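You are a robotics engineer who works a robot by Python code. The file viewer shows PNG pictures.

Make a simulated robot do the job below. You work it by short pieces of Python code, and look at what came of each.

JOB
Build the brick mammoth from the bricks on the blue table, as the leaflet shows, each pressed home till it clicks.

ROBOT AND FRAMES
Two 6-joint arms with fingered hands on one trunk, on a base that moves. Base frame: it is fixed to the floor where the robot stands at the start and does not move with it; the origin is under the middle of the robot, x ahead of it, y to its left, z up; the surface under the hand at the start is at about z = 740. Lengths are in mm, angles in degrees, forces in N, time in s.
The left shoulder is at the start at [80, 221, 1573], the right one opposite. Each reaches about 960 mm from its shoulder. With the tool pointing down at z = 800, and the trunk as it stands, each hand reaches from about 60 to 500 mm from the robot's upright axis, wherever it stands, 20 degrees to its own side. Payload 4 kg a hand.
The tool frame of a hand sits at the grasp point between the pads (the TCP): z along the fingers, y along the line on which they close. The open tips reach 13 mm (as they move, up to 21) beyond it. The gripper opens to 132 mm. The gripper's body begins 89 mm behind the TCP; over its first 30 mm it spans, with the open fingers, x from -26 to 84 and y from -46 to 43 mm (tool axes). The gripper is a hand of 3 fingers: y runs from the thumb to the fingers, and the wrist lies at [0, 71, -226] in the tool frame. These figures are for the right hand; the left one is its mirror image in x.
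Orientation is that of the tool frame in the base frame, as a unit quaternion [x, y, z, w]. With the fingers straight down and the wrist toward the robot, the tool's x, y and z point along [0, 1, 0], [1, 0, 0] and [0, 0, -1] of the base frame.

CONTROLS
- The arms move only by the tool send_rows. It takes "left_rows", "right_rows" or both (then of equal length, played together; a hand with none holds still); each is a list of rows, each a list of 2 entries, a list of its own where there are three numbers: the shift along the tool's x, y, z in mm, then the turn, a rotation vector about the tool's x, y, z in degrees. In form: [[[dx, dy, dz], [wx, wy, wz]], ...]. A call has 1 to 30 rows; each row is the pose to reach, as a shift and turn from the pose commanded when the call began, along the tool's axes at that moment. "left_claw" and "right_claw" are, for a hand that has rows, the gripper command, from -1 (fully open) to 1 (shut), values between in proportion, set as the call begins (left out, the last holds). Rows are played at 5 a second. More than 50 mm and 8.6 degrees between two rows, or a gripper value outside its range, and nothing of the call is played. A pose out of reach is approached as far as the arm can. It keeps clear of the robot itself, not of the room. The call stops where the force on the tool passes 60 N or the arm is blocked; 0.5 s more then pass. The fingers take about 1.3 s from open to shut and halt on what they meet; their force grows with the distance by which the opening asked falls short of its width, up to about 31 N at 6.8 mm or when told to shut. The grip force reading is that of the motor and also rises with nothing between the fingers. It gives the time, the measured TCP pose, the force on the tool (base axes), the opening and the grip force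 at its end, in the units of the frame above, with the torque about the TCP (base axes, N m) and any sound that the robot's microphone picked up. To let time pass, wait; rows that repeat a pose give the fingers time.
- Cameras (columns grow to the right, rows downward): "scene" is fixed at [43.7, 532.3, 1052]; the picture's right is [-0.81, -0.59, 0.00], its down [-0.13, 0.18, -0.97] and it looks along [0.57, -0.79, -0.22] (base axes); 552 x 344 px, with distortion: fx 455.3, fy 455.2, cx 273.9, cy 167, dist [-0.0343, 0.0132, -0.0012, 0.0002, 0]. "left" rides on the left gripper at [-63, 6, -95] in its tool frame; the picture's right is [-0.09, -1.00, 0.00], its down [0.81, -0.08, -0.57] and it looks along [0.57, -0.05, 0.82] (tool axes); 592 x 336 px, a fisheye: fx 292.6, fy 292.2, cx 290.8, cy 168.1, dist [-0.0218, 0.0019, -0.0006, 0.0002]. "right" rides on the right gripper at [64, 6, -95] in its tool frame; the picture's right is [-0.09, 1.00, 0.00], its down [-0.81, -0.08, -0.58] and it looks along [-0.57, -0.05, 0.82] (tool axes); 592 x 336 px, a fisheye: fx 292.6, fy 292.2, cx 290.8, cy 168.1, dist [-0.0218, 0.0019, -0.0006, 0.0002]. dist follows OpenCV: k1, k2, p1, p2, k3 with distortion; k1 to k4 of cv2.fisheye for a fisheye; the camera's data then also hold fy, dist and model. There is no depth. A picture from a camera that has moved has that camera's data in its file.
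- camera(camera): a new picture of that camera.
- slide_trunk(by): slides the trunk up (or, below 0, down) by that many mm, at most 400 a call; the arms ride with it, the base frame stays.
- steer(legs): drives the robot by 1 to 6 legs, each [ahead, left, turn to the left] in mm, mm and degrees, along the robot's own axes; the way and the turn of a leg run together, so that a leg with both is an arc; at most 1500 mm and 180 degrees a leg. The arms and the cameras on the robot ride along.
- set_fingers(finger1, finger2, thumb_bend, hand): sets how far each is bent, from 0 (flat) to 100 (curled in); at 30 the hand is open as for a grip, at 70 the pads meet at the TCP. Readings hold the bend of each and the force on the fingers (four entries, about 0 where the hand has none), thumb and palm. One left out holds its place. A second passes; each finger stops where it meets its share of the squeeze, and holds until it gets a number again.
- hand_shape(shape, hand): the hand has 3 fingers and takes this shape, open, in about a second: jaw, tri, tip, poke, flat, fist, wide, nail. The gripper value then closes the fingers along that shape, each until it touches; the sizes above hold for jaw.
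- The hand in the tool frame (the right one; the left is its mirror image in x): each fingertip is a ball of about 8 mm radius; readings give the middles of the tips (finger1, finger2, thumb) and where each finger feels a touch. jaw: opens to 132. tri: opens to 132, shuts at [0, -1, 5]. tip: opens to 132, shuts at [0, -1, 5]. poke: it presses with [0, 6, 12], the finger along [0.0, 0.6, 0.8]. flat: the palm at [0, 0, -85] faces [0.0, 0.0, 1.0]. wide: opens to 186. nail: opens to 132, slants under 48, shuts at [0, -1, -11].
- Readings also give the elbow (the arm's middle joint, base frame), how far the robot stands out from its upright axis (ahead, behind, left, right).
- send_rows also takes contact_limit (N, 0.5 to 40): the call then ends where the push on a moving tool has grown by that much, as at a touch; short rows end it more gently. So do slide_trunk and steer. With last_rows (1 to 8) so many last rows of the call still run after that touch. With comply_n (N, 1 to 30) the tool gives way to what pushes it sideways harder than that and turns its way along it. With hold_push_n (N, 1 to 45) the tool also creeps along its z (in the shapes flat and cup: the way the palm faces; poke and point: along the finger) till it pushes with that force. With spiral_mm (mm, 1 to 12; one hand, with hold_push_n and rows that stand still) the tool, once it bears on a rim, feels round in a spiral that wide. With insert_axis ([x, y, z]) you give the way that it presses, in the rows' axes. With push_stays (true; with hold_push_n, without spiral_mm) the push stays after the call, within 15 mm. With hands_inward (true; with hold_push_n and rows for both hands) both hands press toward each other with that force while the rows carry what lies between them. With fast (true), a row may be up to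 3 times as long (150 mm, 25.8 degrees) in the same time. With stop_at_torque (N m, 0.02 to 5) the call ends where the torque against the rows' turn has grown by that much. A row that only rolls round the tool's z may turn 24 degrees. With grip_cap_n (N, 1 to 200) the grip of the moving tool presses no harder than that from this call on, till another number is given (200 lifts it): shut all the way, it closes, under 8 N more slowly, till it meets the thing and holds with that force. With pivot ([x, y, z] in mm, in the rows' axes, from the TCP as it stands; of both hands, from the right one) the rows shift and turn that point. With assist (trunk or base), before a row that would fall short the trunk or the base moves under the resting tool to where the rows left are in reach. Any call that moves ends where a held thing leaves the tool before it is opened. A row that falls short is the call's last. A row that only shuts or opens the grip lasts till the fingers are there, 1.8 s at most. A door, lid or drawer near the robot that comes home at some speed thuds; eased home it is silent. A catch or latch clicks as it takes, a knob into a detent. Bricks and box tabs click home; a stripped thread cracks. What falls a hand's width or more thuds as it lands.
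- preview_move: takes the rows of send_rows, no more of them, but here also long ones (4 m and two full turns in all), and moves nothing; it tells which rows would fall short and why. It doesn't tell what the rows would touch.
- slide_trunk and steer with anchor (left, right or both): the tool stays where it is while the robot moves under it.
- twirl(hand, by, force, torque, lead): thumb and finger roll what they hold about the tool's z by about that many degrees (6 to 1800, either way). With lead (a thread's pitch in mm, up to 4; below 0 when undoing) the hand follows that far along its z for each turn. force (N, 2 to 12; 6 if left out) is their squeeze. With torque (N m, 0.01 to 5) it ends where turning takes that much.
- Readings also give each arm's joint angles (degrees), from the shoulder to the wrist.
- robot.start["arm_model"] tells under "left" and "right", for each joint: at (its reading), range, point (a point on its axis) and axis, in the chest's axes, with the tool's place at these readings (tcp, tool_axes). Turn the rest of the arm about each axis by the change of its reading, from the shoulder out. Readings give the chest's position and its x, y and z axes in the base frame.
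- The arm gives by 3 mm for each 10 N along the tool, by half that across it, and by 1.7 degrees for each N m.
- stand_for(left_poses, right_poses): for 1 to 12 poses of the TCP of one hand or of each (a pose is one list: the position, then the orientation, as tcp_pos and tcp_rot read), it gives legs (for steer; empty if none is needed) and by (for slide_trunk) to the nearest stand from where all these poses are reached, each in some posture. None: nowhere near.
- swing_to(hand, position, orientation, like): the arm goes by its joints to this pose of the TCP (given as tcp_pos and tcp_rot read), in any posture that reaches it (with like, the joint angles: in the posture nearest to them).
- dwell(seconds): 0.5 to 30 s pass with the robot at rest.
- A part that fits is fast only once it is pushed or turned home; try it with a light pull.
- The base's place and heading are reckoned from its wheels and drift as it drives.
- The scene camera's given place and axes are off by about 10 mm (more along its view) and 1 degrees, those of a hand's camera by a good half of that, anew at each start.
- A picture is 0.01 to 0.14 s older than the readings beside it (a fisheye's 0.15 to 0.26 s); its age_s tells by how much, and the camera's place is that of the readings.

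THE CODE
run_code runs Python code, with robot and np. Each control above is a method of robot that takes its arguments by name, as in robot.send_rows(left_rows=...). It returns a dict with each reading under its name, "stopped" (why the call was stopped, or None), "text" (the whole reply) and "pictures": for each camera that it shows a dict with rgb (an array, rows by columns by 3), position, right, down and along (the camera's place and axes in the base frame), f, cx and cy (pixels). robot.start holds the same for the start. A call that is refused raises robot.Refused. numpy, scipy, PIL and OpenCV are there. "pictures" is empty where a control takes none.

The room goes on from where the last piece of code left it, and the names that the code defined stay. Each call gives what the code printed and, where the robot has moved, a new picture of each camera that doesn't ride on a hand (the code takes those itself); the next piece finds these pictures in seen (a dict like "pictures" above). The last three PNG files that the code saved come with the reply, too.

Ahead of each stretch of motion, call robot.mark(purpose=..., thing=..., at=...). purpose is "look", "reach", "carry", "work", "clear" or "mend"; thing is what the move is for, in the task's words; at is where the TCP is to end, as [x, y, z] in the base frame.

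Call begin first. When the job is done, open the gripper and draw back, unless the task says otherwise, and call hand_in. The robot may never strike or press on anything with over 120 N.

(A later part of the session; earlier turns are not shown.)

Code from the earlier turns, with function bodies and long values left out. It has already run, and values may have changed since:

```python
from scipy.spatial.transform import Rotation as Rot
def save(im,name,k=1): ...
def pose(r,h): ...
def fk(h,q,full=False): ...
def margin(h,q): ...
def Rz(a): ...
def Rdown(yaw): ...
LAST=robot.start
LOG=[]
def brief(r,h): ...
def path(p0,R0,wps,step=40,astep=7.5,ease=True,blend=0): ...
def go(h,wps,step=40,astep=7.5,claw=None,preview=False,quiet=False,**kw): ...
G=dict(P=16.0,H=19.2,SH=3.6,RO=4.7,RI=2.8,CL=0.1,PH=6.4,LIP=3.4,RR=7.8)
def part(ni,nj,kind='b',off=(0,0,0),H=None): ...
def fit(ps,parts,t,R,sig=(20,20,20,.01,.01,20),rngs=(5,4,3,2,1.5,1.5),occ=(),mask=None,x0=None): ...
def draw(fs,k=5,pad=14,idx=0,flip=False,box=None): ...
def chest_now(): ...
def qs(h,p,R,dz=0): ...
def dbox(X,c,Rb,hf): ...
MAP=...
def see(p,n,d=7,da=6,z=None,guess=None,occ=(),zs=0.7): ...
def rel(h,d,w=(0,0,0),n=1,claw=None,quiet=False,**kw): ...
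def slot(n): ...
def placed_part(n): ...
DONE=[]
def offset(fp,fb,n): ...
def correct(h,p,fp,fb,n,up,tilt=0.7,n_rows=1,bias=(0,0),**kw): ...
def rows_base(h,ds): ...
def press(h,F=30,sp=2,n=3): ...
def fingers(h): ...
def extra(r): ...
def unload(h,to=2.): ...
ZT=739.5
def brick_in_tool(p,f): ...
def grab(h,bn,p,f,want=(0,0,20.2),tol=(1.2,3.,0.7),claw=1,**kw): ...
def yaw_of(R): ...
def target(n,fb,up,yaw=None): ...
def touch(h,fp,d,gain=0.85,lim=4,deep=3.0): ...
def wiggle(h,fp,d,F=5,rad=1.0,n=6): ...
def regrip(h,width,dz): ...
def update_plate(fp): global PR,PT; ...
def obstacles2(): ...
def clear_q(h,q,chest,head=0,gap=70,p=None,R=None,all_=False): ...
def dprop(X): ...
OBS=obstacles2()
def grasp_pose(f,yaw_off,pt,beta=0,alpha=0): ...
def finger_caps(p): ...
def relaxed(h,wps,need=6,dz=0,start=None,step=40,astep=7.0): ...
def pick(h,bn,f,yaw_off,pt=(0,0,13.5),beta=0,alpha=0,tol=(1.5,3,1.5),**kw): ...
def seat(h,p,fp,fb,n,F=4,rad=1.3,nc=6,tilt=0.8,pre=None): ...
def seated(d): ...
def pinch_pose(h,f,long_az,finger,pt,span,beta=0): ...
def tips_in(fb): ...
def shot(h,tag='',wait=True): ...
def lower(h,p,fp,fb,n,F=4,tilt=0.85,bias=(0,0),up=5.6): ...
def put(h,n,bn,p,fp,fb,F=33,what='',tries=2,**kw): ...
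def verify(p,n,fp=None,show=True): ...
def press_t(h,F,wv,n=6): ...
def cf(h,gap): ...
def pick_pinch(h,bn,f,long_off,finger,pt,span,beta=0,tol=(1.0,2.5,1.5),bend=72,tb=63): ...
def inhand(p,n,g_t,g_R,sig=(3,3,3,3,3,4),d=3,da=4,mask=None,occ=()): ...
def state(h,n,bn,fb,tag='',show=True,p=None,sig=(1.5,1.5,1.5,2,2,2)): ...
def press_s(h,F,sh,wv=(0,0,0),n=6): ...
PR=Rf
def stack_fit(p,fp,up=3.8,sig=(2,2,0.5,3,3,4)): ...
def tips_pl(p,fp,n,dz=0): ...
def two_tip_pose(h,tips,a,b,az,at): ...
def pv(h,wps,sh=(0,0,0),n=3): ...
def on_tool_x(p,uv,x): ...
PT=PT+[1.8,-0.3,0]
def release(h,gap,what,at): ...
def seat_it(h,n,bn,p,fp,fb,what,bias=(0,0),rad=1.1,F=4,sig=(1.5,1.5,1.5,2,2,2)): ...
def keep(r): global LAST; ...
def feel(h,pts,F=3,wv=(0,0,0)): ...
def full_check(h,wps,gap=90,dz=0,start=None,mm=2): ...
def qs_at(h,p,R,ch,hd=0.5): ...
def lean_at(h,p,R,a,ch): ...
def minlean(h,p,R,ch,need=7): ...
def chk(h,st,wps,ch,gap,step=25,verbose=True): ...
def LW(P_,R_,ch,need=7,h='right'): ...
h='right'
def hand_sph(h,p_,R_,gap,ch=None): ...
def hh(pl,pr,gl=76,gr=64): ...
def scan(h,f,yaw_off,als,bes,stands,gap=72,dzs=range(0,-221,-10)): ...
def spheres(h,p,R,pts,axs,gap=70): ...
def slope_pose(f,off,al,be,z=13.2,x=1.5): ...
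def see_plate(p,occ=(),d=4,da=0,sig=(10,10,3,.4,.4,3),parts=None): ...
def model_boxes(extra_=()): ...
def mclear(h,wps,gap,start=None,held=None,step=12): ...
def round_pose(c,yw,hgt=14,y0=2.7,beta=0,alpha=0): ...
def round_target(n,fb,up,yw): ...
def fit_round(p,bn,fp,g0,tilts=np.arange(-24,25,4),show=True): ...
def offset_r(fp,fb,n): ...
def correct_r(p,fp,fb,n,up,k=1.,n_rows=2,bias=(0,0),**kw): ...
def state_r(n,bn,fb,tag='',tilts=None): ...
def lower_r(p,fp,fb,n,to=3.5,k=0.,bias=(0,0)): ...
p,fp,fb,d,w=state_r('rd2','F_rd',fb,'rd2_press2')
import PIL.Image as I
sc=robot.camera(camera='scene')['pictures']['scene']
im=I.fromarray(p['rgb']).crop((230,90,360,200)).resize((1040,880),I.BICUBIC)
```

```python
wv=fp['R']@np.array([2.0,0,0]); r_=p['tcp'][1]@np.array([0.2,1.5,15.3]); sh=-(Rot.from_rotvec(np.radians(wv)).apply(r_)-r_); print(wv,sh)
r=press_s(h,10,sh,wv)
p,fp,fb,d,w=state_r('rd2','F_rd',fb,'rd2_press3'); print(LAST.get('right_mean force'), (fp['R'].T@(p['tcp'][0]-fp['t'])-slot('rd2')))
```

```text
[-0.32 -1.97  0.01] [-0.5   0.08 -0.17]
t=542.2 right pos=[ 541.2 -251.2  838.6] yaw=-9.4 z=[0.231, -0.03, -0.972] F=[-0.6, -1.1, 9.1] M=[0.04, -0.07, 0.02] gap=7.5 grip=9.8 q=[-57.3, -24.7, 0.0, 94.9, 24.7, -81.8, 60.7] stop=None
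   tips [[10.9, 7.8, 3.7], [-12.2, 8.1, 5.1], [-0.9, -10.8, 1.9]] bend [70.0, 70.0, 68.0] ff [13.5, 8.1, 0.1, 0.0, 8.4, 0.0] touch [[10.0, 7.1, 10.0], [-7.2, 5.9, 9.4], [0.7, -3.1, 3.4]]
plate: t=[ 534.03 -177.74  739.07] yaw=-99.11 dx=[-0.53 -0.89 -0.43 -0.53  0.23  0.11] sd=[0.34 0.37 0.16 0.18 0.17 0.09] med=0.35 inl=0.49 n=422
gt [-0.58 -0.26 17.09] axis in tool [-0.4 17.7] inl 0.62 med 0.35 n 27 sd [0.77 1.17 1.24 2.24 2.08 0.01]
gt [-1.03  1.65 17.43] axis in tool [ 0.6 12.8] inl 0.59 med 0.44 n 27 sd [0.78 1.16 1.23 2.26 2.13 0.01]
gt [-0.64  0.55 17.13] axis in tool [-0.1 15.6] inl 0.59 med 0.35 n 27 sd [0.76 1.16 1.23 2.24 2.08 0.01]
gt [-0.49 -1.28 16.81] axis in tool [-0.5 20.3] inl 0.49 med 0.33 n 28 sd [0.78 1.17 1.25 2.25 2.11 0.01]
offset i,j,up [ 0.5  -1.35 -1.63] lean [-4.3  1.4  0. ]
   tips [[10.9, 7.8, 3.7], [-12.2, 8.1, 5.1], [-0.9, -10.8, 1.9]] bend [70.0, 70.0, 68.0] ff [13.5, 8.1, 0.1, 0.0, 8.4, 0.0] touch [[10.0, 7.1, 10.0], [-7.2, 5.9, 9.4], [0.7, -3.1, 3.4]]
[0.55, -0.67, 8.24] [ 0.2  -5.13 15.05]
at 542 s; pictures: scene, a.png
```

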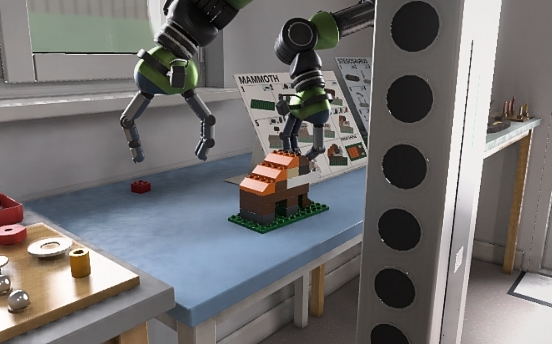

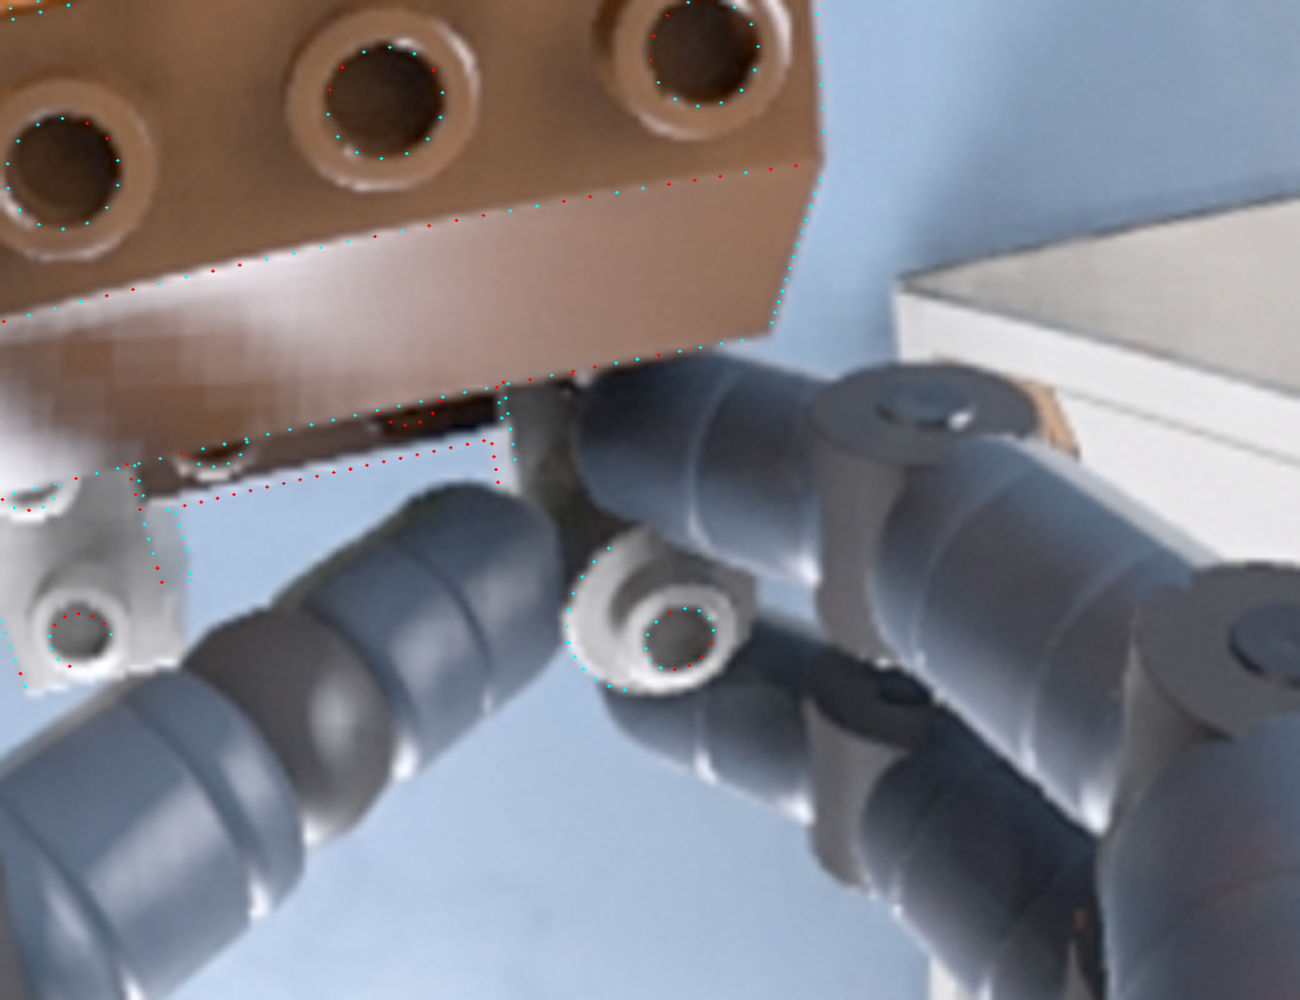

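```python
robot.mark(purpose='work',thing='white round brick',at=(PT+PR@slot('rd2')+[0,0,38]).tolist())
unload(h,0.); r=rel(h,[0,0,0],claw=cf(h,22),grip_cap_n=200); extra(r); fingers(h)
p=shot(h,'rd2_open'); tp,R=p['tcp']
def verify_r(p,n,show=True,box=(170,40,430,240)):
    pt=[part(1,1,'r')]; fp=see_plate(p,occ=[(pt,PT+PR@slot(n),PR)]) if n not in DONE else see_plate(p,parts=[part(12,6,H=G['PH'])]+[placed_part(m) for m in DONE if m!=n],occ=[(pt,PT+PR@slot(n),PR)])
    oc=[([part(12,6,H=G['PH'])]+[placed_part(m) for m in DONE if m!=n],fp['t'],fp['R'])]; out=[]
    for up in (0,1.5,3):
        g=fit(p,pt,fp['t']+fp['R']@(slot(n)+[0,0,up]),fp['R'],sig=(.25,.25,3,2,2,.01),rngs=(3,2,1.5,1.5),occ=oc); print('inl',round(g['inl'],2),'med',round(g['med'],2),'n',g['n'],g['sd'],end=' '); offset_r(fp,g,n); out.append(g)
    g=max(out,key=lambda g:g['inl'])
    if show: save(draw([fp,g],5,box=box),'a.png')
    return fp,g
fp,g=verify_r(p,'rd2')
```

```text
t=542.9 right pos=[ 541.1 -251.6  838.8] yaw=-9.4 z=[0.229, -0.03, -0.973] F=[0.3, 0.9, 2.3] M=[0.06, 0.0, 0.0] gap=7.5 grip=9.8 q=[-57.2, -24.8, 0.0, 95.0, 24.7, -81.9, 60.7] stop=None
t=544.6 right pos=[ 541.2 -252.4  837.8] yaw=-9.3 z=[0.231, -0.033, -0.972] F=[0.5, -1.0, 0.1] M=[0.0, -0.02, -0.04] gap=23.8 grip=0.1 q=[-57.1, -24.7, 0.0, 95.0, 24.7, -82.0, 60.7] stop=None
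   tips [[11.9, 22.1, 5.8], [-12.1, 22.0, 5.2], [0.3, -20.1, 4.0]] bend [61.0, 61.0, 64.0] ff [0.6, 1.1, 0.1, 0.0, 0.3, 0.1] touch [[6.9, 18.7, 5.1], [-7.0, 18.6, 4.8], [-1.6, -30.2, 5.6]]
plate: t=[ 537.41 -180.4   738.85] yaw=-97.05 dx=[-0.35 -1.95 -2.15 -0.64  0.23  2.17] sd=[0.38 0.37 0.16 0.18 0.19 0.11] med=0.36 inl=0.45 n=382
inl 0.49 med 0.31 n 42 [0.22 0.25 0.7  1.33 0.79 0.01] offset i,j,up [-0.01  0.01 -0.11] lean [-0.1 -0.2  0. ]
inl 0.49 med 0.3 n 42 [0.22 0.25 0.7  1.32 0.79 0.01] offset i,j,up [-0.03  0.01 -0.01] lean [-0.  -0.3  0. ]
inl 0.16 med 0.66 n 58 [0.21 0.25 1.02 1.61 1.08 0.01] offset i,j,up [0.02 0.03 4.27] lean [-0.1  0.2  0. ]
at 546 s; pictures: scene, a.png
```

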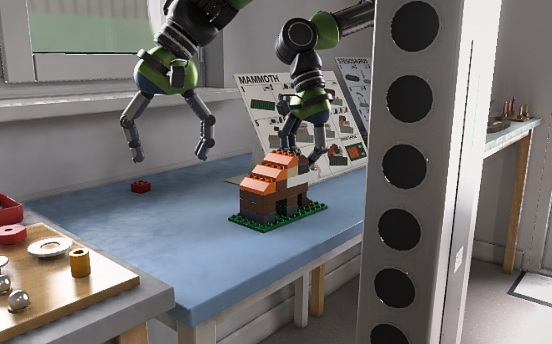

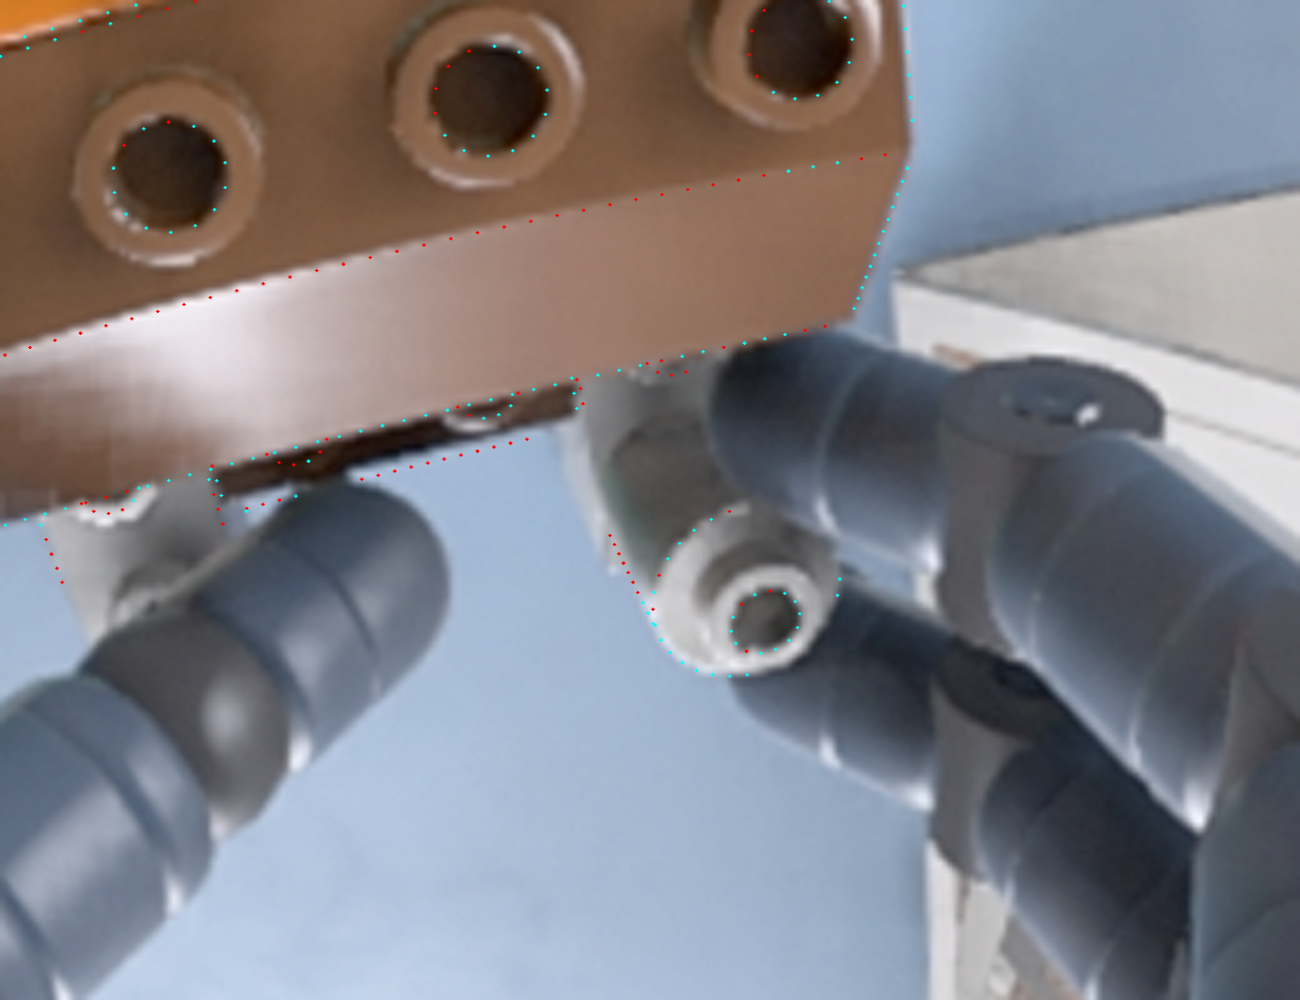

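```python
update_plate(fp); print(PT,yaw_of(PR) if False else fp['yaw'])
print([ (r['t'],[l for l in r['text'].split('\n') if 'heard' in l]) for r in LOG[-14:] if 'heard' in r['text']])
p0,R0=pose(LAST,h); jv=PR[:,1]; yw=fp['yaw']+90
nail=np.array([0.3,-20.1,14.]); Rv=Rdown(yw); top=PT+PR@slot('rd2')+[0,0,23.6]
Tn=top+[0,0,4.5]-Rv@nail
wps=[(p0+3.5*jv+[0,0,2],R0),(p0+6*jv+[0,0,22],Rot.from_rotvec(0.5*Rot.from_matrix(Rv@R0.T).as_rotvec()).as_matrix()@R0),(Tn+[0,0,1]-7*jv,Rv),(Tn,Rv)]
print(p0,Tn); full_check(h,wps,gap=24); mclear(h,wps,24,step=6); r=go(h,wps,preview=True)
```

```text
[ 537.41 -180.4   739.5 ] -97.04886016609842
[]
[ 541.1 -252.4  837.7] [ 572.31 -257.57  864.8 ]
right 28/70le 20/74le 12/61le 10/52le | last q [ -37.  -18.    0.   93.   28. -104.   44.] OK
model clearance [0, 3, 6, 6, 7, 10, 14, 17, 17, 17]
4 every row is in reach
right fingertips at the last pose, as now bent (base frame): [[592.0, -246.0, 861.0], [589.0, -270.0, 861.0], [552.0, -254.0, 862.0]]
at 546 s; pictures: scene
```

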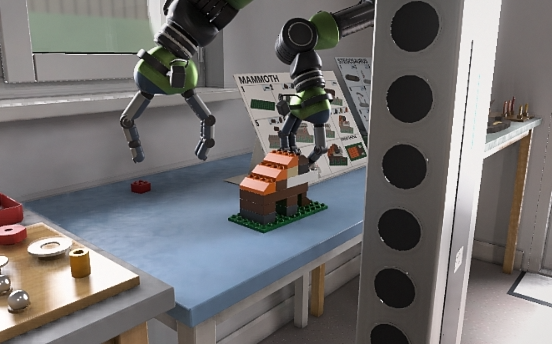

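```python
robot.mark(purpose='work',thing='white round brick',at=(Tn-[0,0,4.5]).tolist())
go(h,wps,step=12,astep=5)
p=shot(h,'rd2_thumb'); fp,g=verify_r(p,'rd2',box=(130,20,430,240)); fingers(h); X=tips_pl(p,fp,'rd2',23.6)
```

```text
t=547.2 right pos=[ 572.  -255.8  865.1] yaw=-7.2 z=[0.002, 0.004, -1.0] F=[-0.3, -0.3, -0.5] M=[0.02, -0.04, 0.04] gap=21.9 grip=0.1 q=[-38.1, -18.8, 0.0, 94.1, 28.3, -103.8, 45.3] stop=None
plate: t=[ 536.7  -178.67  738.89] yaw=-97.38 dx=[-0.72  0.13 -0.61  0.09  0.22 -0.33] sd=[0.14 0.14 0.18 0.07 0.07 0.09] med=0.28 inl=0.53 n=1044
inl 0.46 med 0.3 n 58 [0.21 0.22 0.97 1.12 1.   0.01] offset i,j,up [ 0.02 -0.    1.41] lean [ 0.8 -0.2  0. ]
inl 0.46 med 0.33 n 58 [0.21 0.22 0.97 1.12 0.99 0.01] offset i,j,up [0.   0.01 1.61] lean [ 0.8 -0.3  0. ]
inl 0.46 med 0.33 n 58 [0.2  0.22 0.98 1.13 1.   0.01] offset i,j,up [-0.01  0.02  1.83] lean [ 0.6 -0.5  0. ]
   tips [[12.2, 17.8, 4.5], [-11.5, 18.9, 5.8], [0.3, -20.1, 4.0]] bend [64.0, 64.0, 64.0] ff [0.1, 0.0, 0.1, 0.0, 0.0, 0.0] touch None
tips from rd2 [[-11.9, 38.7, 15.2], [11.8, 39.9, 13.9], [0.2, 0.9, 15.5]]
at 548 s; pictures: scene, a.png
```

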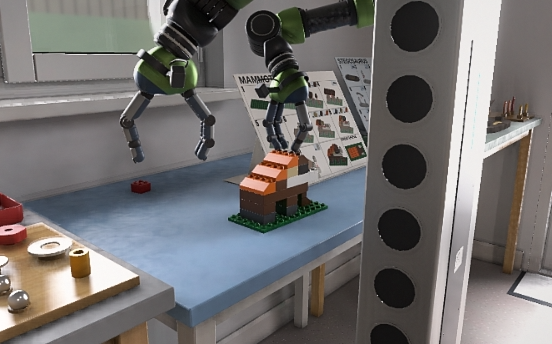

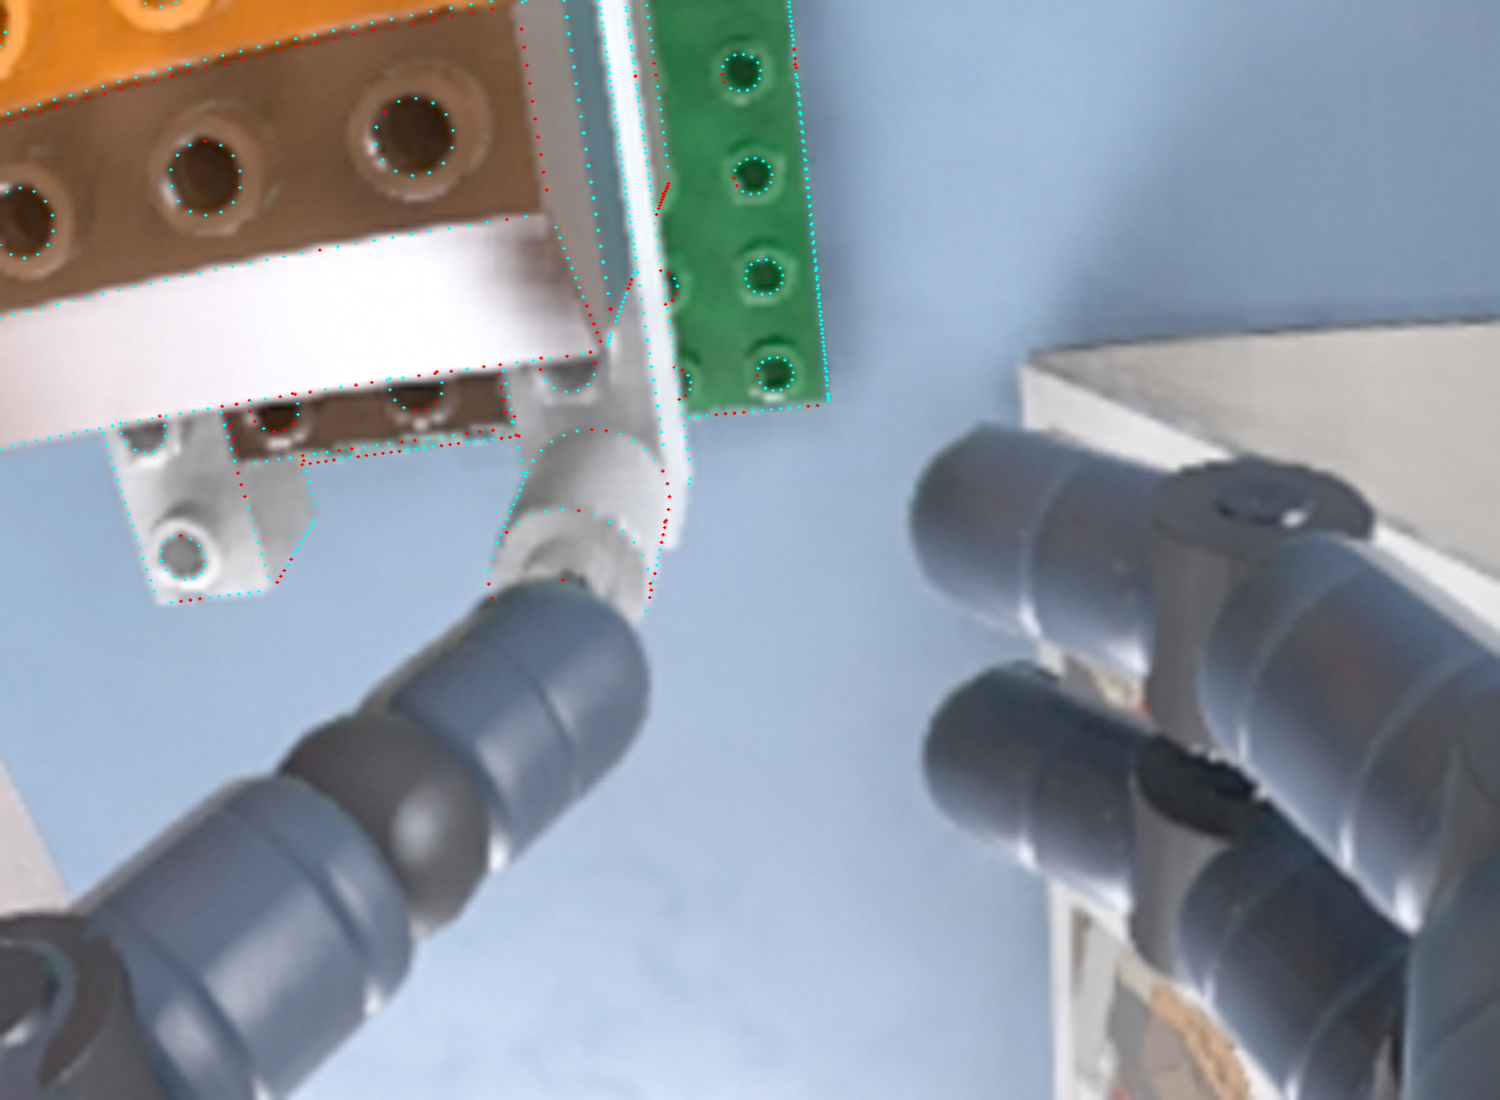

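```python
update_plate(fp)
rel(h,-0.7*PR[:,1]+[0,0,-4.5],n=2); fingers(h)
r=press_s(h,9,[0,0,0],n=7)
p=shot(h,'rd2_top'); fp,g=verify_r(p,'rd2',box=(130,20,430,240)); X=tips_pl(p,fp,'rd2',23.6)
```

```text
t=548.4 right pos=[ 571.4 -256.6  862.1] yaw=-7.2 z=[0.003, 0.003, -1.0] F=[-0.3, -0.3, 1.7] M=[0.02, 0.04, -0.03] gap=22.2 grip=0.0 q=[-38.3, -18.7, 0.0, 93.3, 28.2, -103.2, 45.1] stop=None
   tips [[12.2, 17.8, 4.5], [-11.5, 18.9, 5.8], [0.3, -20.1, 4.0]] bend [64.0, 64.0, 64.0] ff [0.0, 0.0, 0.0, 0.1, 1.7, 0.1] touch [None, None, [-0.9, -22.3, 14.8]]
   !! 550.0 heard: click
t=550.0 right pos=[ 571. -256.  861.] yaw=-7.1 z=[-0.003, 0.003, -1.0] F=[-1.2, -1.7, 9.1] M=[-0.01, 0.21, 0.02] gap=22.6 grip=0.0 q=[-38.1, -18.4, 0.0, 92.8, 28.3, -103.2, 44.8] stop=None
   > heard: click
   tips [[12.2, 17.8, 4.5], [-11.5, 18.9, 5.8], [0.3, -20.1, 4.0]] bend [64.0, 64.0, 63.0] ff [0.1, 0.1, 0.0, 0.0, 9.0, 0.0] touch [None, None, [-0.8, -21.4, 14.0]]
plate: t=[ 536.92 -178.29  739.4 ] yaw=-97.44 dx=[-0.58  0.38 -0.1   0.13  0.17 -0.06] sd=[0.14 0.14 0.17 0.07 0.07 0.08] med=0.30 inl=0.53 n=1028
inl 0.43 med 0.35 n 38 [0.22 0.23 1.44 1.58 1.25 0.01] offset i,j,up [0.01 0.01 0.79] lean [ 0.2  0.1 -0. ]
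inl 0.44 med 0.32 n 38 [0.22 0.23 1.44 1.58 1.25 0.01] offset i,j,up [0.   0.02 1.16] lean [ 0.1 -0.2  0. ]
inl 0.42 med 0.32 n 56 [0.2  0.22 1.04 1.21 1.06 0.01] offset i,j,up [-0.02  0.03  1.32] lean [-0.  -0.3  0. ]
tips from rd2 [[-11.6, 37.6, 9.9], [12.1, 38.9, 8.6], [0.5, -0.2, 10.4]]
at 550 s; pictures: scene, a.png
```

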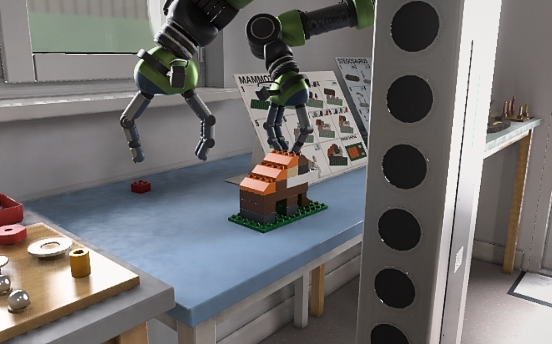

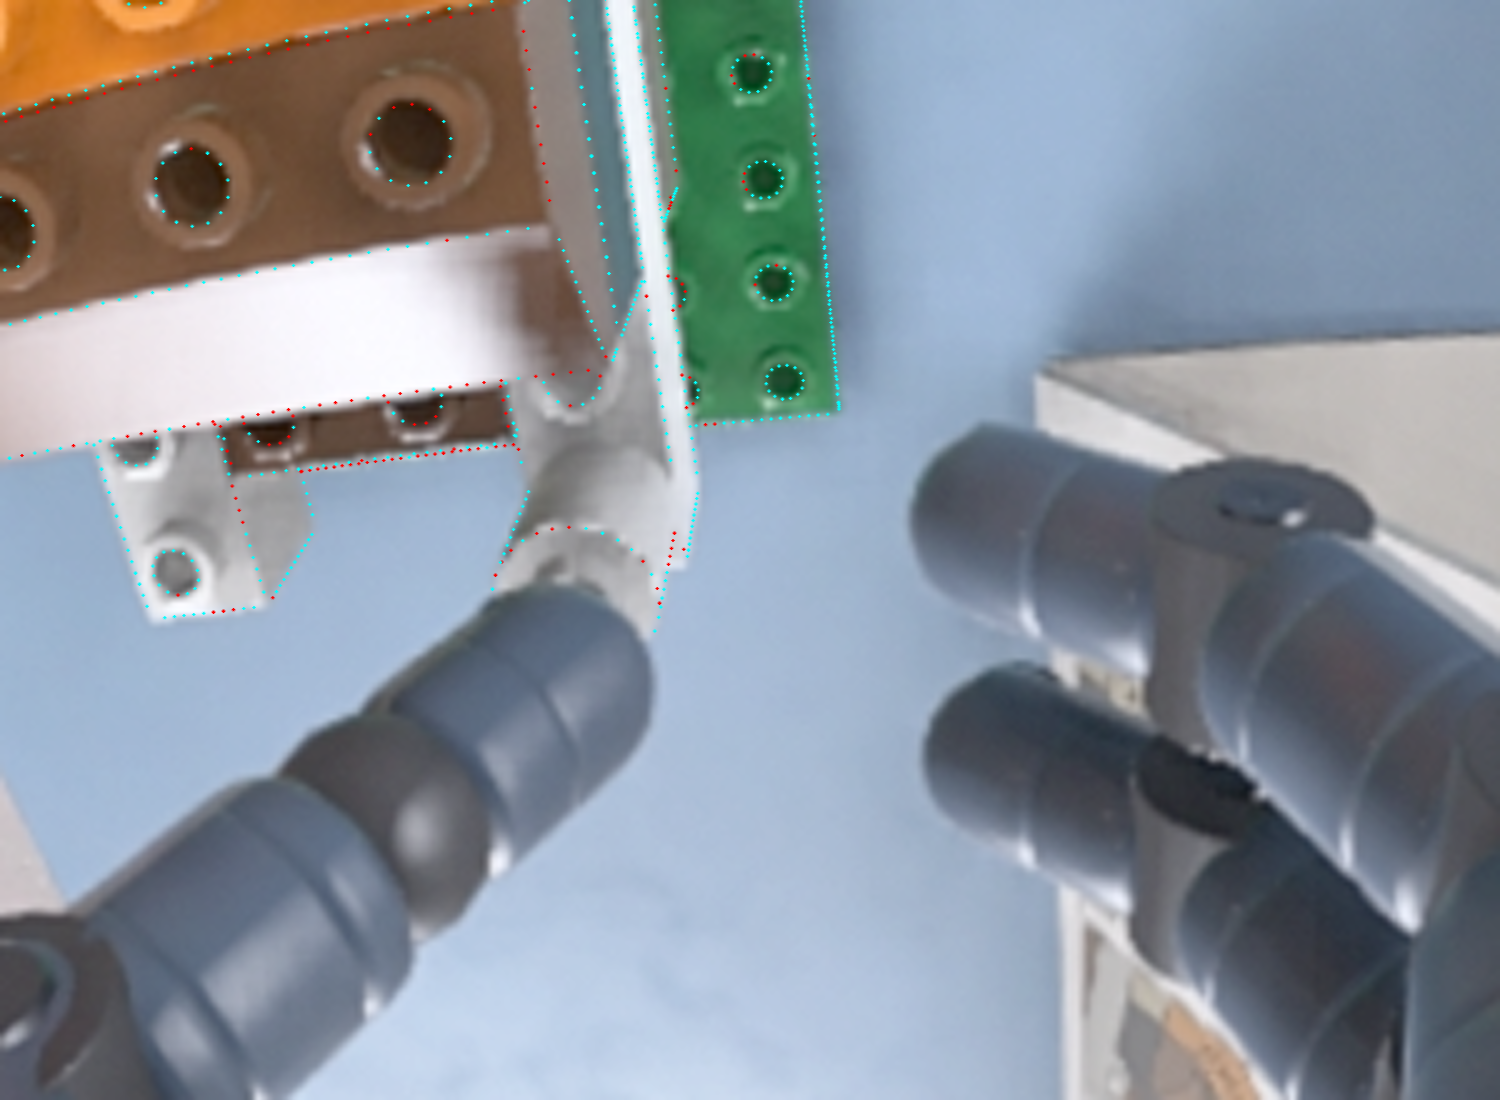

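```python
DONE.append('rd2'); update_plate(fp)
for r in LOG:
    if 366<r['t']<400 and 'right_tcp_pos' in r:
        R_=Rot.from_quat(r['right_tcp_rot']).as_matrix(); print(r['t'],r['right_tcp_pos'],round(yaw_of(R_)),R_[:,2].round(2),r['chest position'],r['right_joint angles'])
ch,hd=chest_now(); print(ch)
cP=np.array([874.8,-631.6,ZT])
for dz in (0,-30,-60,-90,-120):
    out=[]
    for yw in (-90,-70,-50,-30,-10,10,40,80,110):
        T,Rg,want=round_pose(cP,yw,14.5); q=qs_at(h,T,Rg,ch+[0,0,dz])
        if q is None: out.append(f'{yw}:x'); continue
        dd,k=clear_q(h,q,ch+[0,0,dz],0.5,34); out.append(f'{yw}:{int(margin(h,q))}/{int(dd)}{k[:2]}')
    print(dz,' '.join(out))
```

```text
366.4 [481.0, -424.4, 915.1] -45 [ 0.03 -0.   -1.  ] [238.3, -192.6, 1586.3] [17.4, -24.6, 0.0, 106.2, 19.9, -115.0, 30.5]
367.2 [482.2, -426.2, 915.2] -45 [ 0.03 -0.   -1.  ] [241.3, -192.7, 1583.4] [17.4, -24.6, 0.0, 106.4, 20.0, -115.1, 30.6]
369.2 [481.9, -426.0, 915.3] -45 [ 0.03 -0.   -1.  ] [240.5, -192.6, 1586.2] [17.4, -24.6, 0.0, 106.3, 19.9, -115.1, 30.6]
370.0 [481.7, -425.9, 915.3] -45 [ 0.03 -0.   -1.  ] [240.2, -192.4, 1586.2] [17.4, -24.6, 0.0, 106.3, 19.9, -115.1, 30.6]
370.5 [481.8, -426.0, 915.3] -45 [ 0.03 -0.   -1.  ] [240.5, -192.5, 1586.2] [17.4, -24.6, 0.0, 106.3, 19.9, -115.1, 30.6]
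371.6 [491.7, -437.6, 940.3] -46 [ 0.14 -0.04 -0.99] [240.5, -192.4, 1586.2] [19.3, -27.6, 0.0, 113.2, 18.5, -113.2, 28.3]
373.9 [684.1, -516.3, 1081.9] -55 [ 0.63 -0.22 -0.75] [240.2, -192.2, 1586.2] [22.0, -15.2, 0.0, 124.7, 18.4, -104.4, 24.3]
376.1 [819.3, -516.3, 1082.2] -55 [ 0.63 -0.22 -0.75] [374.5, -191.8, 1586.0] [21.9, -15.2, 0.0, 124.8, 18.4, -104.4, 24.4]
376.6 [820.6, -515.8, 1082.5] -55 [ 0.63 -0.22 -0.75] [376.8, -193.1, 1585.2] [21.9, -15.2, 0.0, 124.8, 18.4, -104.4, 24.4]
378.5 [846.6, -589.2, 965.2] -49 [ 0.39 -0.2  -0.9 ] [377.0, -193.4, 1585.2] [27.7, 0.9, 0.0, 93.1, 12.7, -106.0, 18.9]
379.0 [847.0, -589.3, 965.1] -49 [ 0.39 -0.2  -0.9 ] [376.6, -192.2, 1585.2] [27.7, 0.9, 0.0, 93.1, 12.7, -106.0, 18.9]
380.8 [846.4, -588.7, 876.2] -49 [ 0.38 -0.2  -0.9 ] [375.9, -194.1, 1497.7] [27.6, 1.0, 0.0, 93.0, 12.7, -106.1, 19.0]
381.3 [846.1, -589.4, 876.2] -49 [ 0.38 -0.2  -0.9 ] [375.9, -194.1, 1497.6] [27.7, 1.0, 0.0, 93.0, 12.7, -106.1, 18.9]
383.0 [860.7, -565.5, 794.0] -48 [ 0.24 -0.11 -0.96] [376.1, -194.1, 1497.6] [24.7, 10.4, 0.0, 67.8, 14.5, -100.1, 20.6]
383.5 [860.8, -565.6, 793.9] -48 [ 0.24 -0.11 -0.96] [376.3, -194.1, 1497.6] [24.8, 10.4, 0.0, 67.8, 14.5, -100.1, 20.6]
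385.9 [865.5, -565.3, 759.8] -47 [ 0.04 -0.04 -1.  ] [375.9, -192.2, 1497.5] [24.0, 25.9, 0.0, 37.5, 14.1, -97.5, 20.8]
386.5 [864.7, -564.8, 759.4] -47 [ 0.04 -0.04 -1.  ] [375.7, -192.1, 1497.5] [24.0, 25.5, 0.0, 38.2, 14.1, -97.8, 20.9]
387.1 [863.2, -564.9, 760.0] -47 [ 0.04 -0.04 -1.  ] [375.8, -192.1, 1497.5] [24.1, 25.2, 0.0, 38.8, 14.1, -98.1, 20.9]
388.5 [862.8, -565.0, 759.9] -47 [ 0.04 -0.04 -1.  ] [375.8, -192.1, 1497.5] [24.1, 25.2, 0.0, 38.8, 14.1, -98.1, 20.9]
389.0 [862.8, -565.0, 759.9] -47 [ 0.04 -0.04 -1.  ] [375.8, -192.1, 1497.5] [24.1, 25.2, 0.0, 38.9, 14.1, -98.1, 20.9]
391.1 [847.7, -575.0, 876.4] -50 [ 0.42 -0.19 -0.89] [377.8, -192.5, 1497.1] [27.1, -0.9, 0.0, 94.7, 15.0, -104.1, 19.1]
392.9 [847.7, -575.9, 964.9] -50 [ 0.42 -0.19 -0.89] [377.5, -192.6, 1584.8] [27.1, -0.8, 0.0, 94.7, 14.9, -104.1, 19.1]
397.7 [537.9, -146.5, 849.6] -9 [ 0.07 -0.   -1.  ] [375.3, -192.5, 1585.1] [-62.1, -10.3, 0.0, 84.6, 33.8, -87.4, 65.8]
398.2 [537.9, -146.6, 849.6] -9 [ 0.07 -0.   -1.  ] [375.3, -192.4, 1585.1] [-62.1, -10.3, 0.0, 84.6, 33.8, -87.4, 65.8]
399.0 [534.6, -147.7, 844.1] -9 [ 0.05 -0.01 -1.  ] [375.3, -192.4, 1585.1] [-61.8, -9.9, 0.0, 83.2, 34.7, -87.4, 65.1]
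399.5 [534.6, -147.6, 844.0] -9 [ 0.05 -0.01 -1.  ] [375.3, -192.4, 1585.1] [-61.8, -9.9, 0.0, 83.1, 34.7, -87.4, 65.0]
[ 374.2 -191.5 1582.8]
0 -90:x -70:x -50:x -30:x -10:x 10:x 40:x 80:x 110:x
-30 -90:x -70:x -50:x -30:x -10:x 10:x 40:x 80:x 110:26/28le
-60 -90:x -70:x -50:x -30:x -10:x 10:x 40:x 80:30/3si 110:43/11le
-90 -90:x -70:x -50:x -30:x -10:x 10:x 40:18/-15si 80:45/0si 110:54/-3le
-120 -90:22/7le -70:19/14wa -50:x -30:x -10:x 10:19/-9wa 40:24/-16si 80:43/-16le 110:56/-17le
at 550 s; pictures: none, as the robot has not moved
```

```python
def rp_lean(c,yw,a,chx,hgt=14.5,y0=0.5):
    R=lean_at(h,c,Rdown(yw),a,chx); T=np.array(c,float)+[0,0,hgt]-R@[0,y0,4.6]; return T,R,R.T@(np.array(c,float)-T)
for dz in (0,-30,-60,-90):
  for a in (0,6,12,18):
    out=[]
    for yw in (-150,-130,-110,-90,-70,-50,-30,10,60,90,110,130,150):
        T,Rg,want=rp_lean(cP,yw,a,ch); q=qs_at(h,T,Rg,ch+[0,0,dz])
        if q is None: out.append(f'{yw}:x'); continue
        dd,k=clear_q(h,q,ch+[0,0,dz],0.5,34); out.append(f'{yw}:{int(margin(h,q))}/{int(dd)}{k[:2]}/e{int(q[3])}')
    print(dz,a,' '.join(out))
```

```text
0 0 -150:x -130:x -110:x -90:x -70:x -50:x -30:x 10:x 60:x 90:x 110:x 130:x 150:x
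0 6 -150:x -130:x -110:x -90:x -70:x -50:x -30:x 10:x 60:x 90:x 110:x 130:x 150:16/-10le/e20
0 12 -150:x -130:x -110:x -90:x -70:x -50:x -30:x 10:x 60:x 90:x 110:x 130:18/-20le/e20 150:-3/-34le/e24
0 18 -150:x -130:x -110:x -90:x -70:x -50:x -30:x 10:x 60:x 90:x 110:x 130:17/-39le/e19 150:-9/-50le/e22
-30 0 -150:x -130:x -110:x -90:x -70:x -50:x -30:x 10:x 60:x 90:x 110:27/27le/e29 130:35/6le/e37 150:0/-4le/e39
-30 6 -150:28/-11le/e30 -130:x -110:x -90:x -70:x -50:x -30:x 10:x 60:x 90:25/28le/e27 110:34/2le/e36 130:39/-16le/e41 150:4/-25le/e43
-30 12 -150:34/-33le/e36 -130:25/-14le/e27 -110:x -90:x -70:x -50:x -30:x 10:x 60:x 90:32/3le/e34 110:38/-20le/e40 130:42/-36le/e44 150:24/-43le/e45
-30 18 -150:36/-51le/e38 -130:31/-36le/e33 -110:24/-14le/e26 -90:x -70:x -50:x -30:x 10:x 60:26/18le/e28 90:35/-19le/e37 110:39/-41le/e41 130:42/-43le/e44 150:5/-50le/e44
-60 0 -150:38/-2le/e40 -130:26/18le/e28 -110:x -90:x -70:x -50:x -30:x 10:x 60:x 90:36/14si/e38 110:44/10le/e46 130:41/-3le/e51 150:-1/-14le/e52
-60 6 -150:44/-23le/e46 -130:37/-6le/e39 -110:25/18le/e27 -90:x -70:x -50:x -30:x 10:x 60:29/1si/e31 90:43/8le/e45 110:49/-8le/e51 130:49/-26le/e54 150:0/-35le/e55
-60 12 -150:48/-41le/e50 -130:43/-27le/e45 -110:36/-6le/e38 -90:28/19le/e30 -70:16/37wa/e18 -50:x -30:x 10:x 60:38/15le/e40 90:47/-9le/e49 110:51/-30le/e53 130:54/-46le/e56 150:3/-44le/e57
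-60 18 -150:50/-51le/e52 -130:47/-43le/e49 -110:43/-27le/e45 -90:38/-5le/e40 -70:34/17le/e36 -50:31/31si/e33 -30:30/36le/e32 10:33/10si/e35 60:44/0le/e46 90:50/-28le/e52 110:52/-49le/e54 130:54/-44le/e56 150:29/-49le/e57
-90 0 -150:50/-10le/e52 -130:42/3le/e44 -110:31/14wa/e33 -90:x -70:x -50:x -30:x 10:x 60:35/-17si/e37 90:49/-1le/e51 110:55/-4le/e57 130:35/-14le/e61 150:-2/-22le/e62
-90 6 -150:55/-32le/e57 -130:47/-14le/e51 -110:37/3le/e44 -90:31/16le/e36 -70:23/25wa/e25 -50:x -30:x 10:20/3si/e22 60:40/-1si/e46 90:54/-6le/e56 110:59/-19le/e61 130:41/-33le/e64 150:-1/-43le/e65
-90 12 -150:59/-46le/e61 -130:50/-36le/e56 -110:40/-14le/e51 -90:32/3le/e46 -70:27/12le/e41 -50:24/22le/e37 -30:23/29le/e35 10:26/0si/e40 60:42/-4le/e53 90:58/-22le/e60 110:61/-37le/e63 130:51/-51le/e65 150:0/-44le/e66
-90 18 -150:60/-51le/e62 -130:54/-44le/e59 -110:43/-36le/e56 -90:35/-13le/e53 -70:29/2le/e50 -50:26/7le/e47 -30:24/10le/e47 10:28/4le/e49 60:46/-14le/e57 90:60/-39le/e62 110:62/-49le/e64 130:64/-44le/e66 150:6/-49le/e66
at 550 s; pictures: none, as the robot has not moved
```

```python
import time
DZ=-34
TA,RA,wantA=round_pose(cP,106,14.8,0.5); Tend=TA-[0,0,DZ]
q=qs_at(h,Tend,RA,ch); print(q.round(),margin(h,q),clear_q(h,q,ch,0.5,34,all_=True))
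MB=model_boxes()
plL=pose(LAST,'left'); XL,rL=hand_sph('left',*plL,76)
def wp_from(x): return [(x[k:k+3],lean_at(h,x[k:k+3],Rdown(x[k+3]),x[k+4],ch)) for k in range(0,len(x),5)]
def cost(x,st,end,gap=34,skip0=1,verbose=False):
    wps=wp_from(x)+[end]; poses=path(*st,wps,step=22); c=0; ql=None; out=[]; L=0; A=0; pp,Rp_=st
    for k,(p_,R_) in enumerate(poses):
        L+=np.linalg.norm(p_-pp); A+=np.degrees(Rot.from_matrix(R_@Rp_.T).magnitude()); pp,Rp_=p_,R_
        q=qs_at(h,p_,R_,ch)
        if q is None: c+=3000; out.append('x'); continue
        if ql is not None and np.abs(q-ql).max()>30: c+=2000
        ql=q; a,Ra,pts,axs=fk(h,q,True); CR=Rz(0.5); X,r=spheres(h,CR@a+ch,CR@Ra,pts@CR.T+ch,axs@CR.T,gap)
        dd=min(min((dbox(X,*v)-r).min() for v in OBS.values()),(dprop(X)-r).min()); dl=(np.linalg.norm(X[:,None]-XL[None],axis=2)-r[:,None]-rL[None]).min()
        dm=min((dbox(X,*b)-r).min() for b in MB) if p_[0]<720 else 99
        m=margin(h,q); c+=max(0,26-dd)**2+3*max(0,8-m)**2+max(0,35-dl)**2+(max(0,14-dm)**2 if k>=skip0 else 0)+0.5*max(0,24-q[3])**2
        out.append(f'{int(m)}/{int(dd)}/{int(dm)}')
    if verbose: print(' '.join(out),'| L',int(L),'A',int(A))
    return c+0.4*L+0.8*A
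p0,R0=pose(LAST,h); st=(p0+[0,0,12],R0)
def optimise(x0,st,end,iters=25,pop=14,T=50):
    sg=np.tile([14,14,12,9,3.],len(x0)//5); x=np.array(x0,float); best=(cost(x,st,end),x.copy()); t0=time.time(); rng=np.random.default_rng(0)
    while time.time()-t0<T:
        m=rng.random(len(x))<0.35; y=best[1]+sg*m*rng.normal(size=len(x))*rng.choice([0.3,0.6,1.2]); c=cost(y,st,end)
        if c<best[0]: best=(c,y)
    return best
xL=[640,-205,885,-5,8, 765,-200,880,15,10, 845,-270,865,40,8, 850,-440,845,75,4, 868,-580,815,100,0]
t0=time.time(); print(cost(np.array(xL,float),st,(Tend,RA),verbose=True),time.time()-t0)
```

```text
[ 21.  23.   0.  31. -53. -40. -89.] 28.701233438557978 {'leaflet': (49, 20), 'sill': (41, 14), 'wall': (51, 12)}
9/48/10 10/41/4 10/41/18 11/46/31 10/49/45 9/51/62 7/48/78 7/39/94 6/32/99 6/29/99 6/25/99 6/15/99 7/11/99 8/13/99 9/22/99 11/32/99 12/35/99 13/31/99 15/28/99 17/30/99 20/32/99 23/33/99 26/36/99 30/38/99 34/37/99 38/31/99 42/25/99 47/19/99 51/14/99 49/12/99 45/18/99 40/28/99 33/36/99 28/41/99 | L 688 A 120
1391.4707727867735 0.10657882690429688
at 550 s; pictures: none, as the robot has not moved
```

```python
st=(p0+[0,0,16],R0)
best=optimise(xL,st,(Tend,RA),T=45); print(best[0],best[1].reshape(-1,5).round()); cost(best[1],st,(Tend,RA),verbose=True)
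```

```text
372.17912702337054 [[ 649. -233.  880.    6.   10.]
 [ 783. -185.  845.   14.    6.]
 [ 843. -309.  847.   43.    3.]
 [ 855. -457.  829.   58.    6.]
 [ 856. -575.  810.   93.    6.]]
8/47/14 8/34/15 8/26/27 8/27/41 8/31/56 8/35/67 8/27/80 8/25/95 9/29/99 10/38/99 12/50/99 12/44/99 11/33/99 10/27/99 10/25/99 11/29/99 11/38/99 13/46/99 14/42/99 16/44/99 18/45/99 20/44/99 22/44/99 25/43/99 28/40/99 33/38/99 38/36/99 43/34/99 49/32/99 51/29/99 49/28/99 42/34/99 34/38/99 28/41/99 | L 691 A 119
at 550 s; pictures: none, as the robot has not moved
```

```python
XGO=best[1].copy()
wps=[st]+wp_from(XGO)+[(Tend+[0,0,4],RA)]
r=go(h,wps,preview=True); full_check(h,wps,gap=34)
```

```text
22 every row is in reach
right fingertips at the last pose, as now bent (base frame): [[859.0, -617.0, 791.0], [883.0, -611.0, 791.0], [882.0, -652.0, 793.0]]
right 8/52le 8/30le 8/28le 8/36le 8/25le 10/36le 13/50le 11/32le 10/25le 11/31le 13/46le 15/43le 19/45si 24/43si 29/40si 34/38si 40/35si 47/32si 51/30le 47/30le 38/38si 31/42si | last q [ 21.  22.   0.  33. -52. -41. -91.] OK
at 550 s; pictures: scene
```

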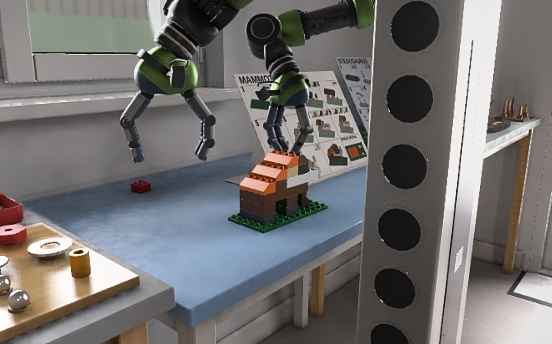

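```python
robot.mark(purpose='reach',thing='second white round brick',at=TA.tolist())
wps2=[(a+[0,0,2.5],b) for a,b in wps]
r=go(h,wps2,step=36,claw=cf(h,34)); extra(r)
p=shot(h,'P_rd_pre'); f=see(p,'P_rd',d=8,zs=1.0); save(draw(f,3,box=(100,0,492,336)),'a.png'); print(LAST['chest position'],LAST['trunk travel left (down, up)'])
```

```text
t=555.7 right pos=[ 877.9 -632.1  798.2] yaw=106.1 z=[0.003, -0.004, -1.0] F=[-0.1, 0.1, 1.0] M=[-0.02, -0.02, 0.0] gap=35.1 grip=0.0 q=[20.9, 19.5, 0.0, 37.6, -50.4, -42.4, -92.5] stop=None
P_rd: t=[ 874.43 -632.7   739.38] yaw=-0.00 dx=[-0.39 -0.14 -0.12  0.01 -0.02 -0.  ] sd=[0.43 0.13 0.86 0.2  0.2  0.01] med=0.25 inl=0.68 n=83
[377.3, -192.5, 1582.7] [-835.0, 5.0]
at 556 s; pictures: scene, a.png
```

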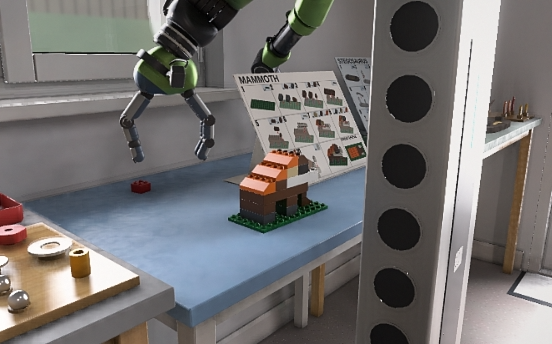

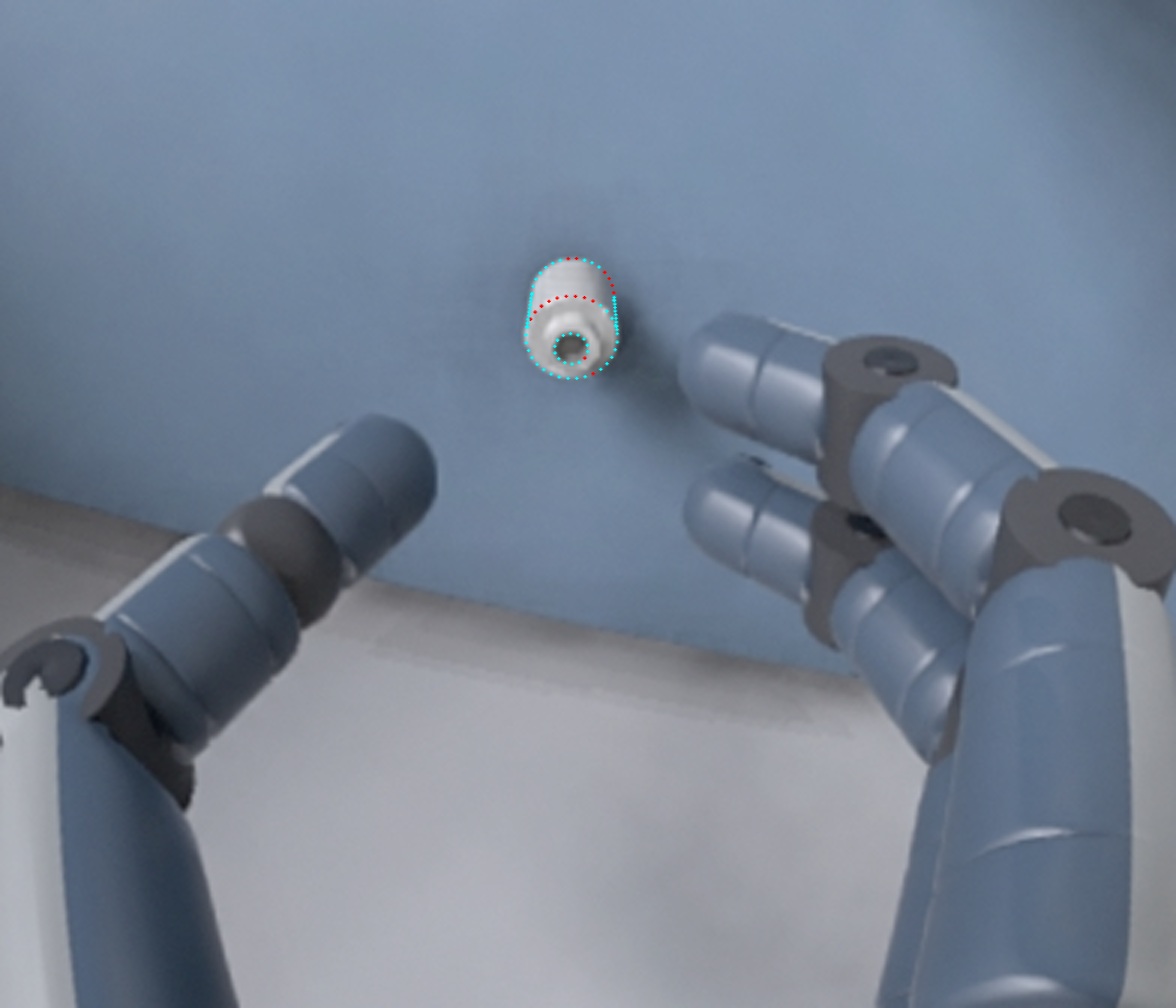

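```python
MAP['P_rd']=(*f['t'][:2],0.); c=np.array([*f['t'][:2],ZT]); T,Rg,want=round_pose(c,106,14.8,0.5); e=pose(LAST,h)[0]-p['tcp'][0]
q=qs(h,T,Rg,-32); print(T,q.round(),clear_q(h,q,chest_now()[0]+[0,0,-32],0.5,34,all_=True))
r=keep(robot.slide_trunk(by=-32)); brief(r,h); extra(r)
go(h,[(T+e,Rg)],step=5)
p=shot(h,'P_rd_down'); f2=see(p,'P_rd',d=3,zs=1.0); gt,gR=brick_in_tool(p,f2); print(want, gt-want); save(draw(f2,5,box=(170,60,430,260)),'a.png')
```

```text
[ 874.57 -633.18  758.9 ] [ 21.  22.   0.  31. -53. -40. -89.] {'leaflet': (31, 20), 'sill': (34, 16), 'wall': (49, 12)}
t=557.4 right pos=[ 877.1 -631.9  766.3] yaw=106.0 z=[0.003, -0.004, -1.0] F=[-0.5, -0.1, -0.6] M=[0.0, -0.02, -0.02] gap=35.1 grip=0.1 q=[20.8, 19.7, 0.0, 36.9, -50.8, -42.1, -91.8] stop=None
t=558.4 right pos=[ 876.5 -633.6  759.2] yaw=106.0 z=[0.003, -0.004, -1.0] F=[0.3, -0.2, 0.7] M=[-0.04, 0.04, -0.01] gap=35.1 grip=0.1 q=[21.0, 21.0, 0.0, 33.4, -52.8, -40.6, -89.3] stop=None
P_rd: t=[ 876.18 -633.14  739.55] yaw=-0.00 dx=[-0.25 -0.44  0.05  0.01 -0.02 -0.  ] sd=[0.46 0.12 0.7  0.19 0.2  0.01] med=0.36 inl=0.60 n=83
brick in tool [ 0.3   0.44 19.83]
[ 0.   0.5 19.4] [ 0.3  -0.06  0.43]
at 559 s; pictures: scene, a.png
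```

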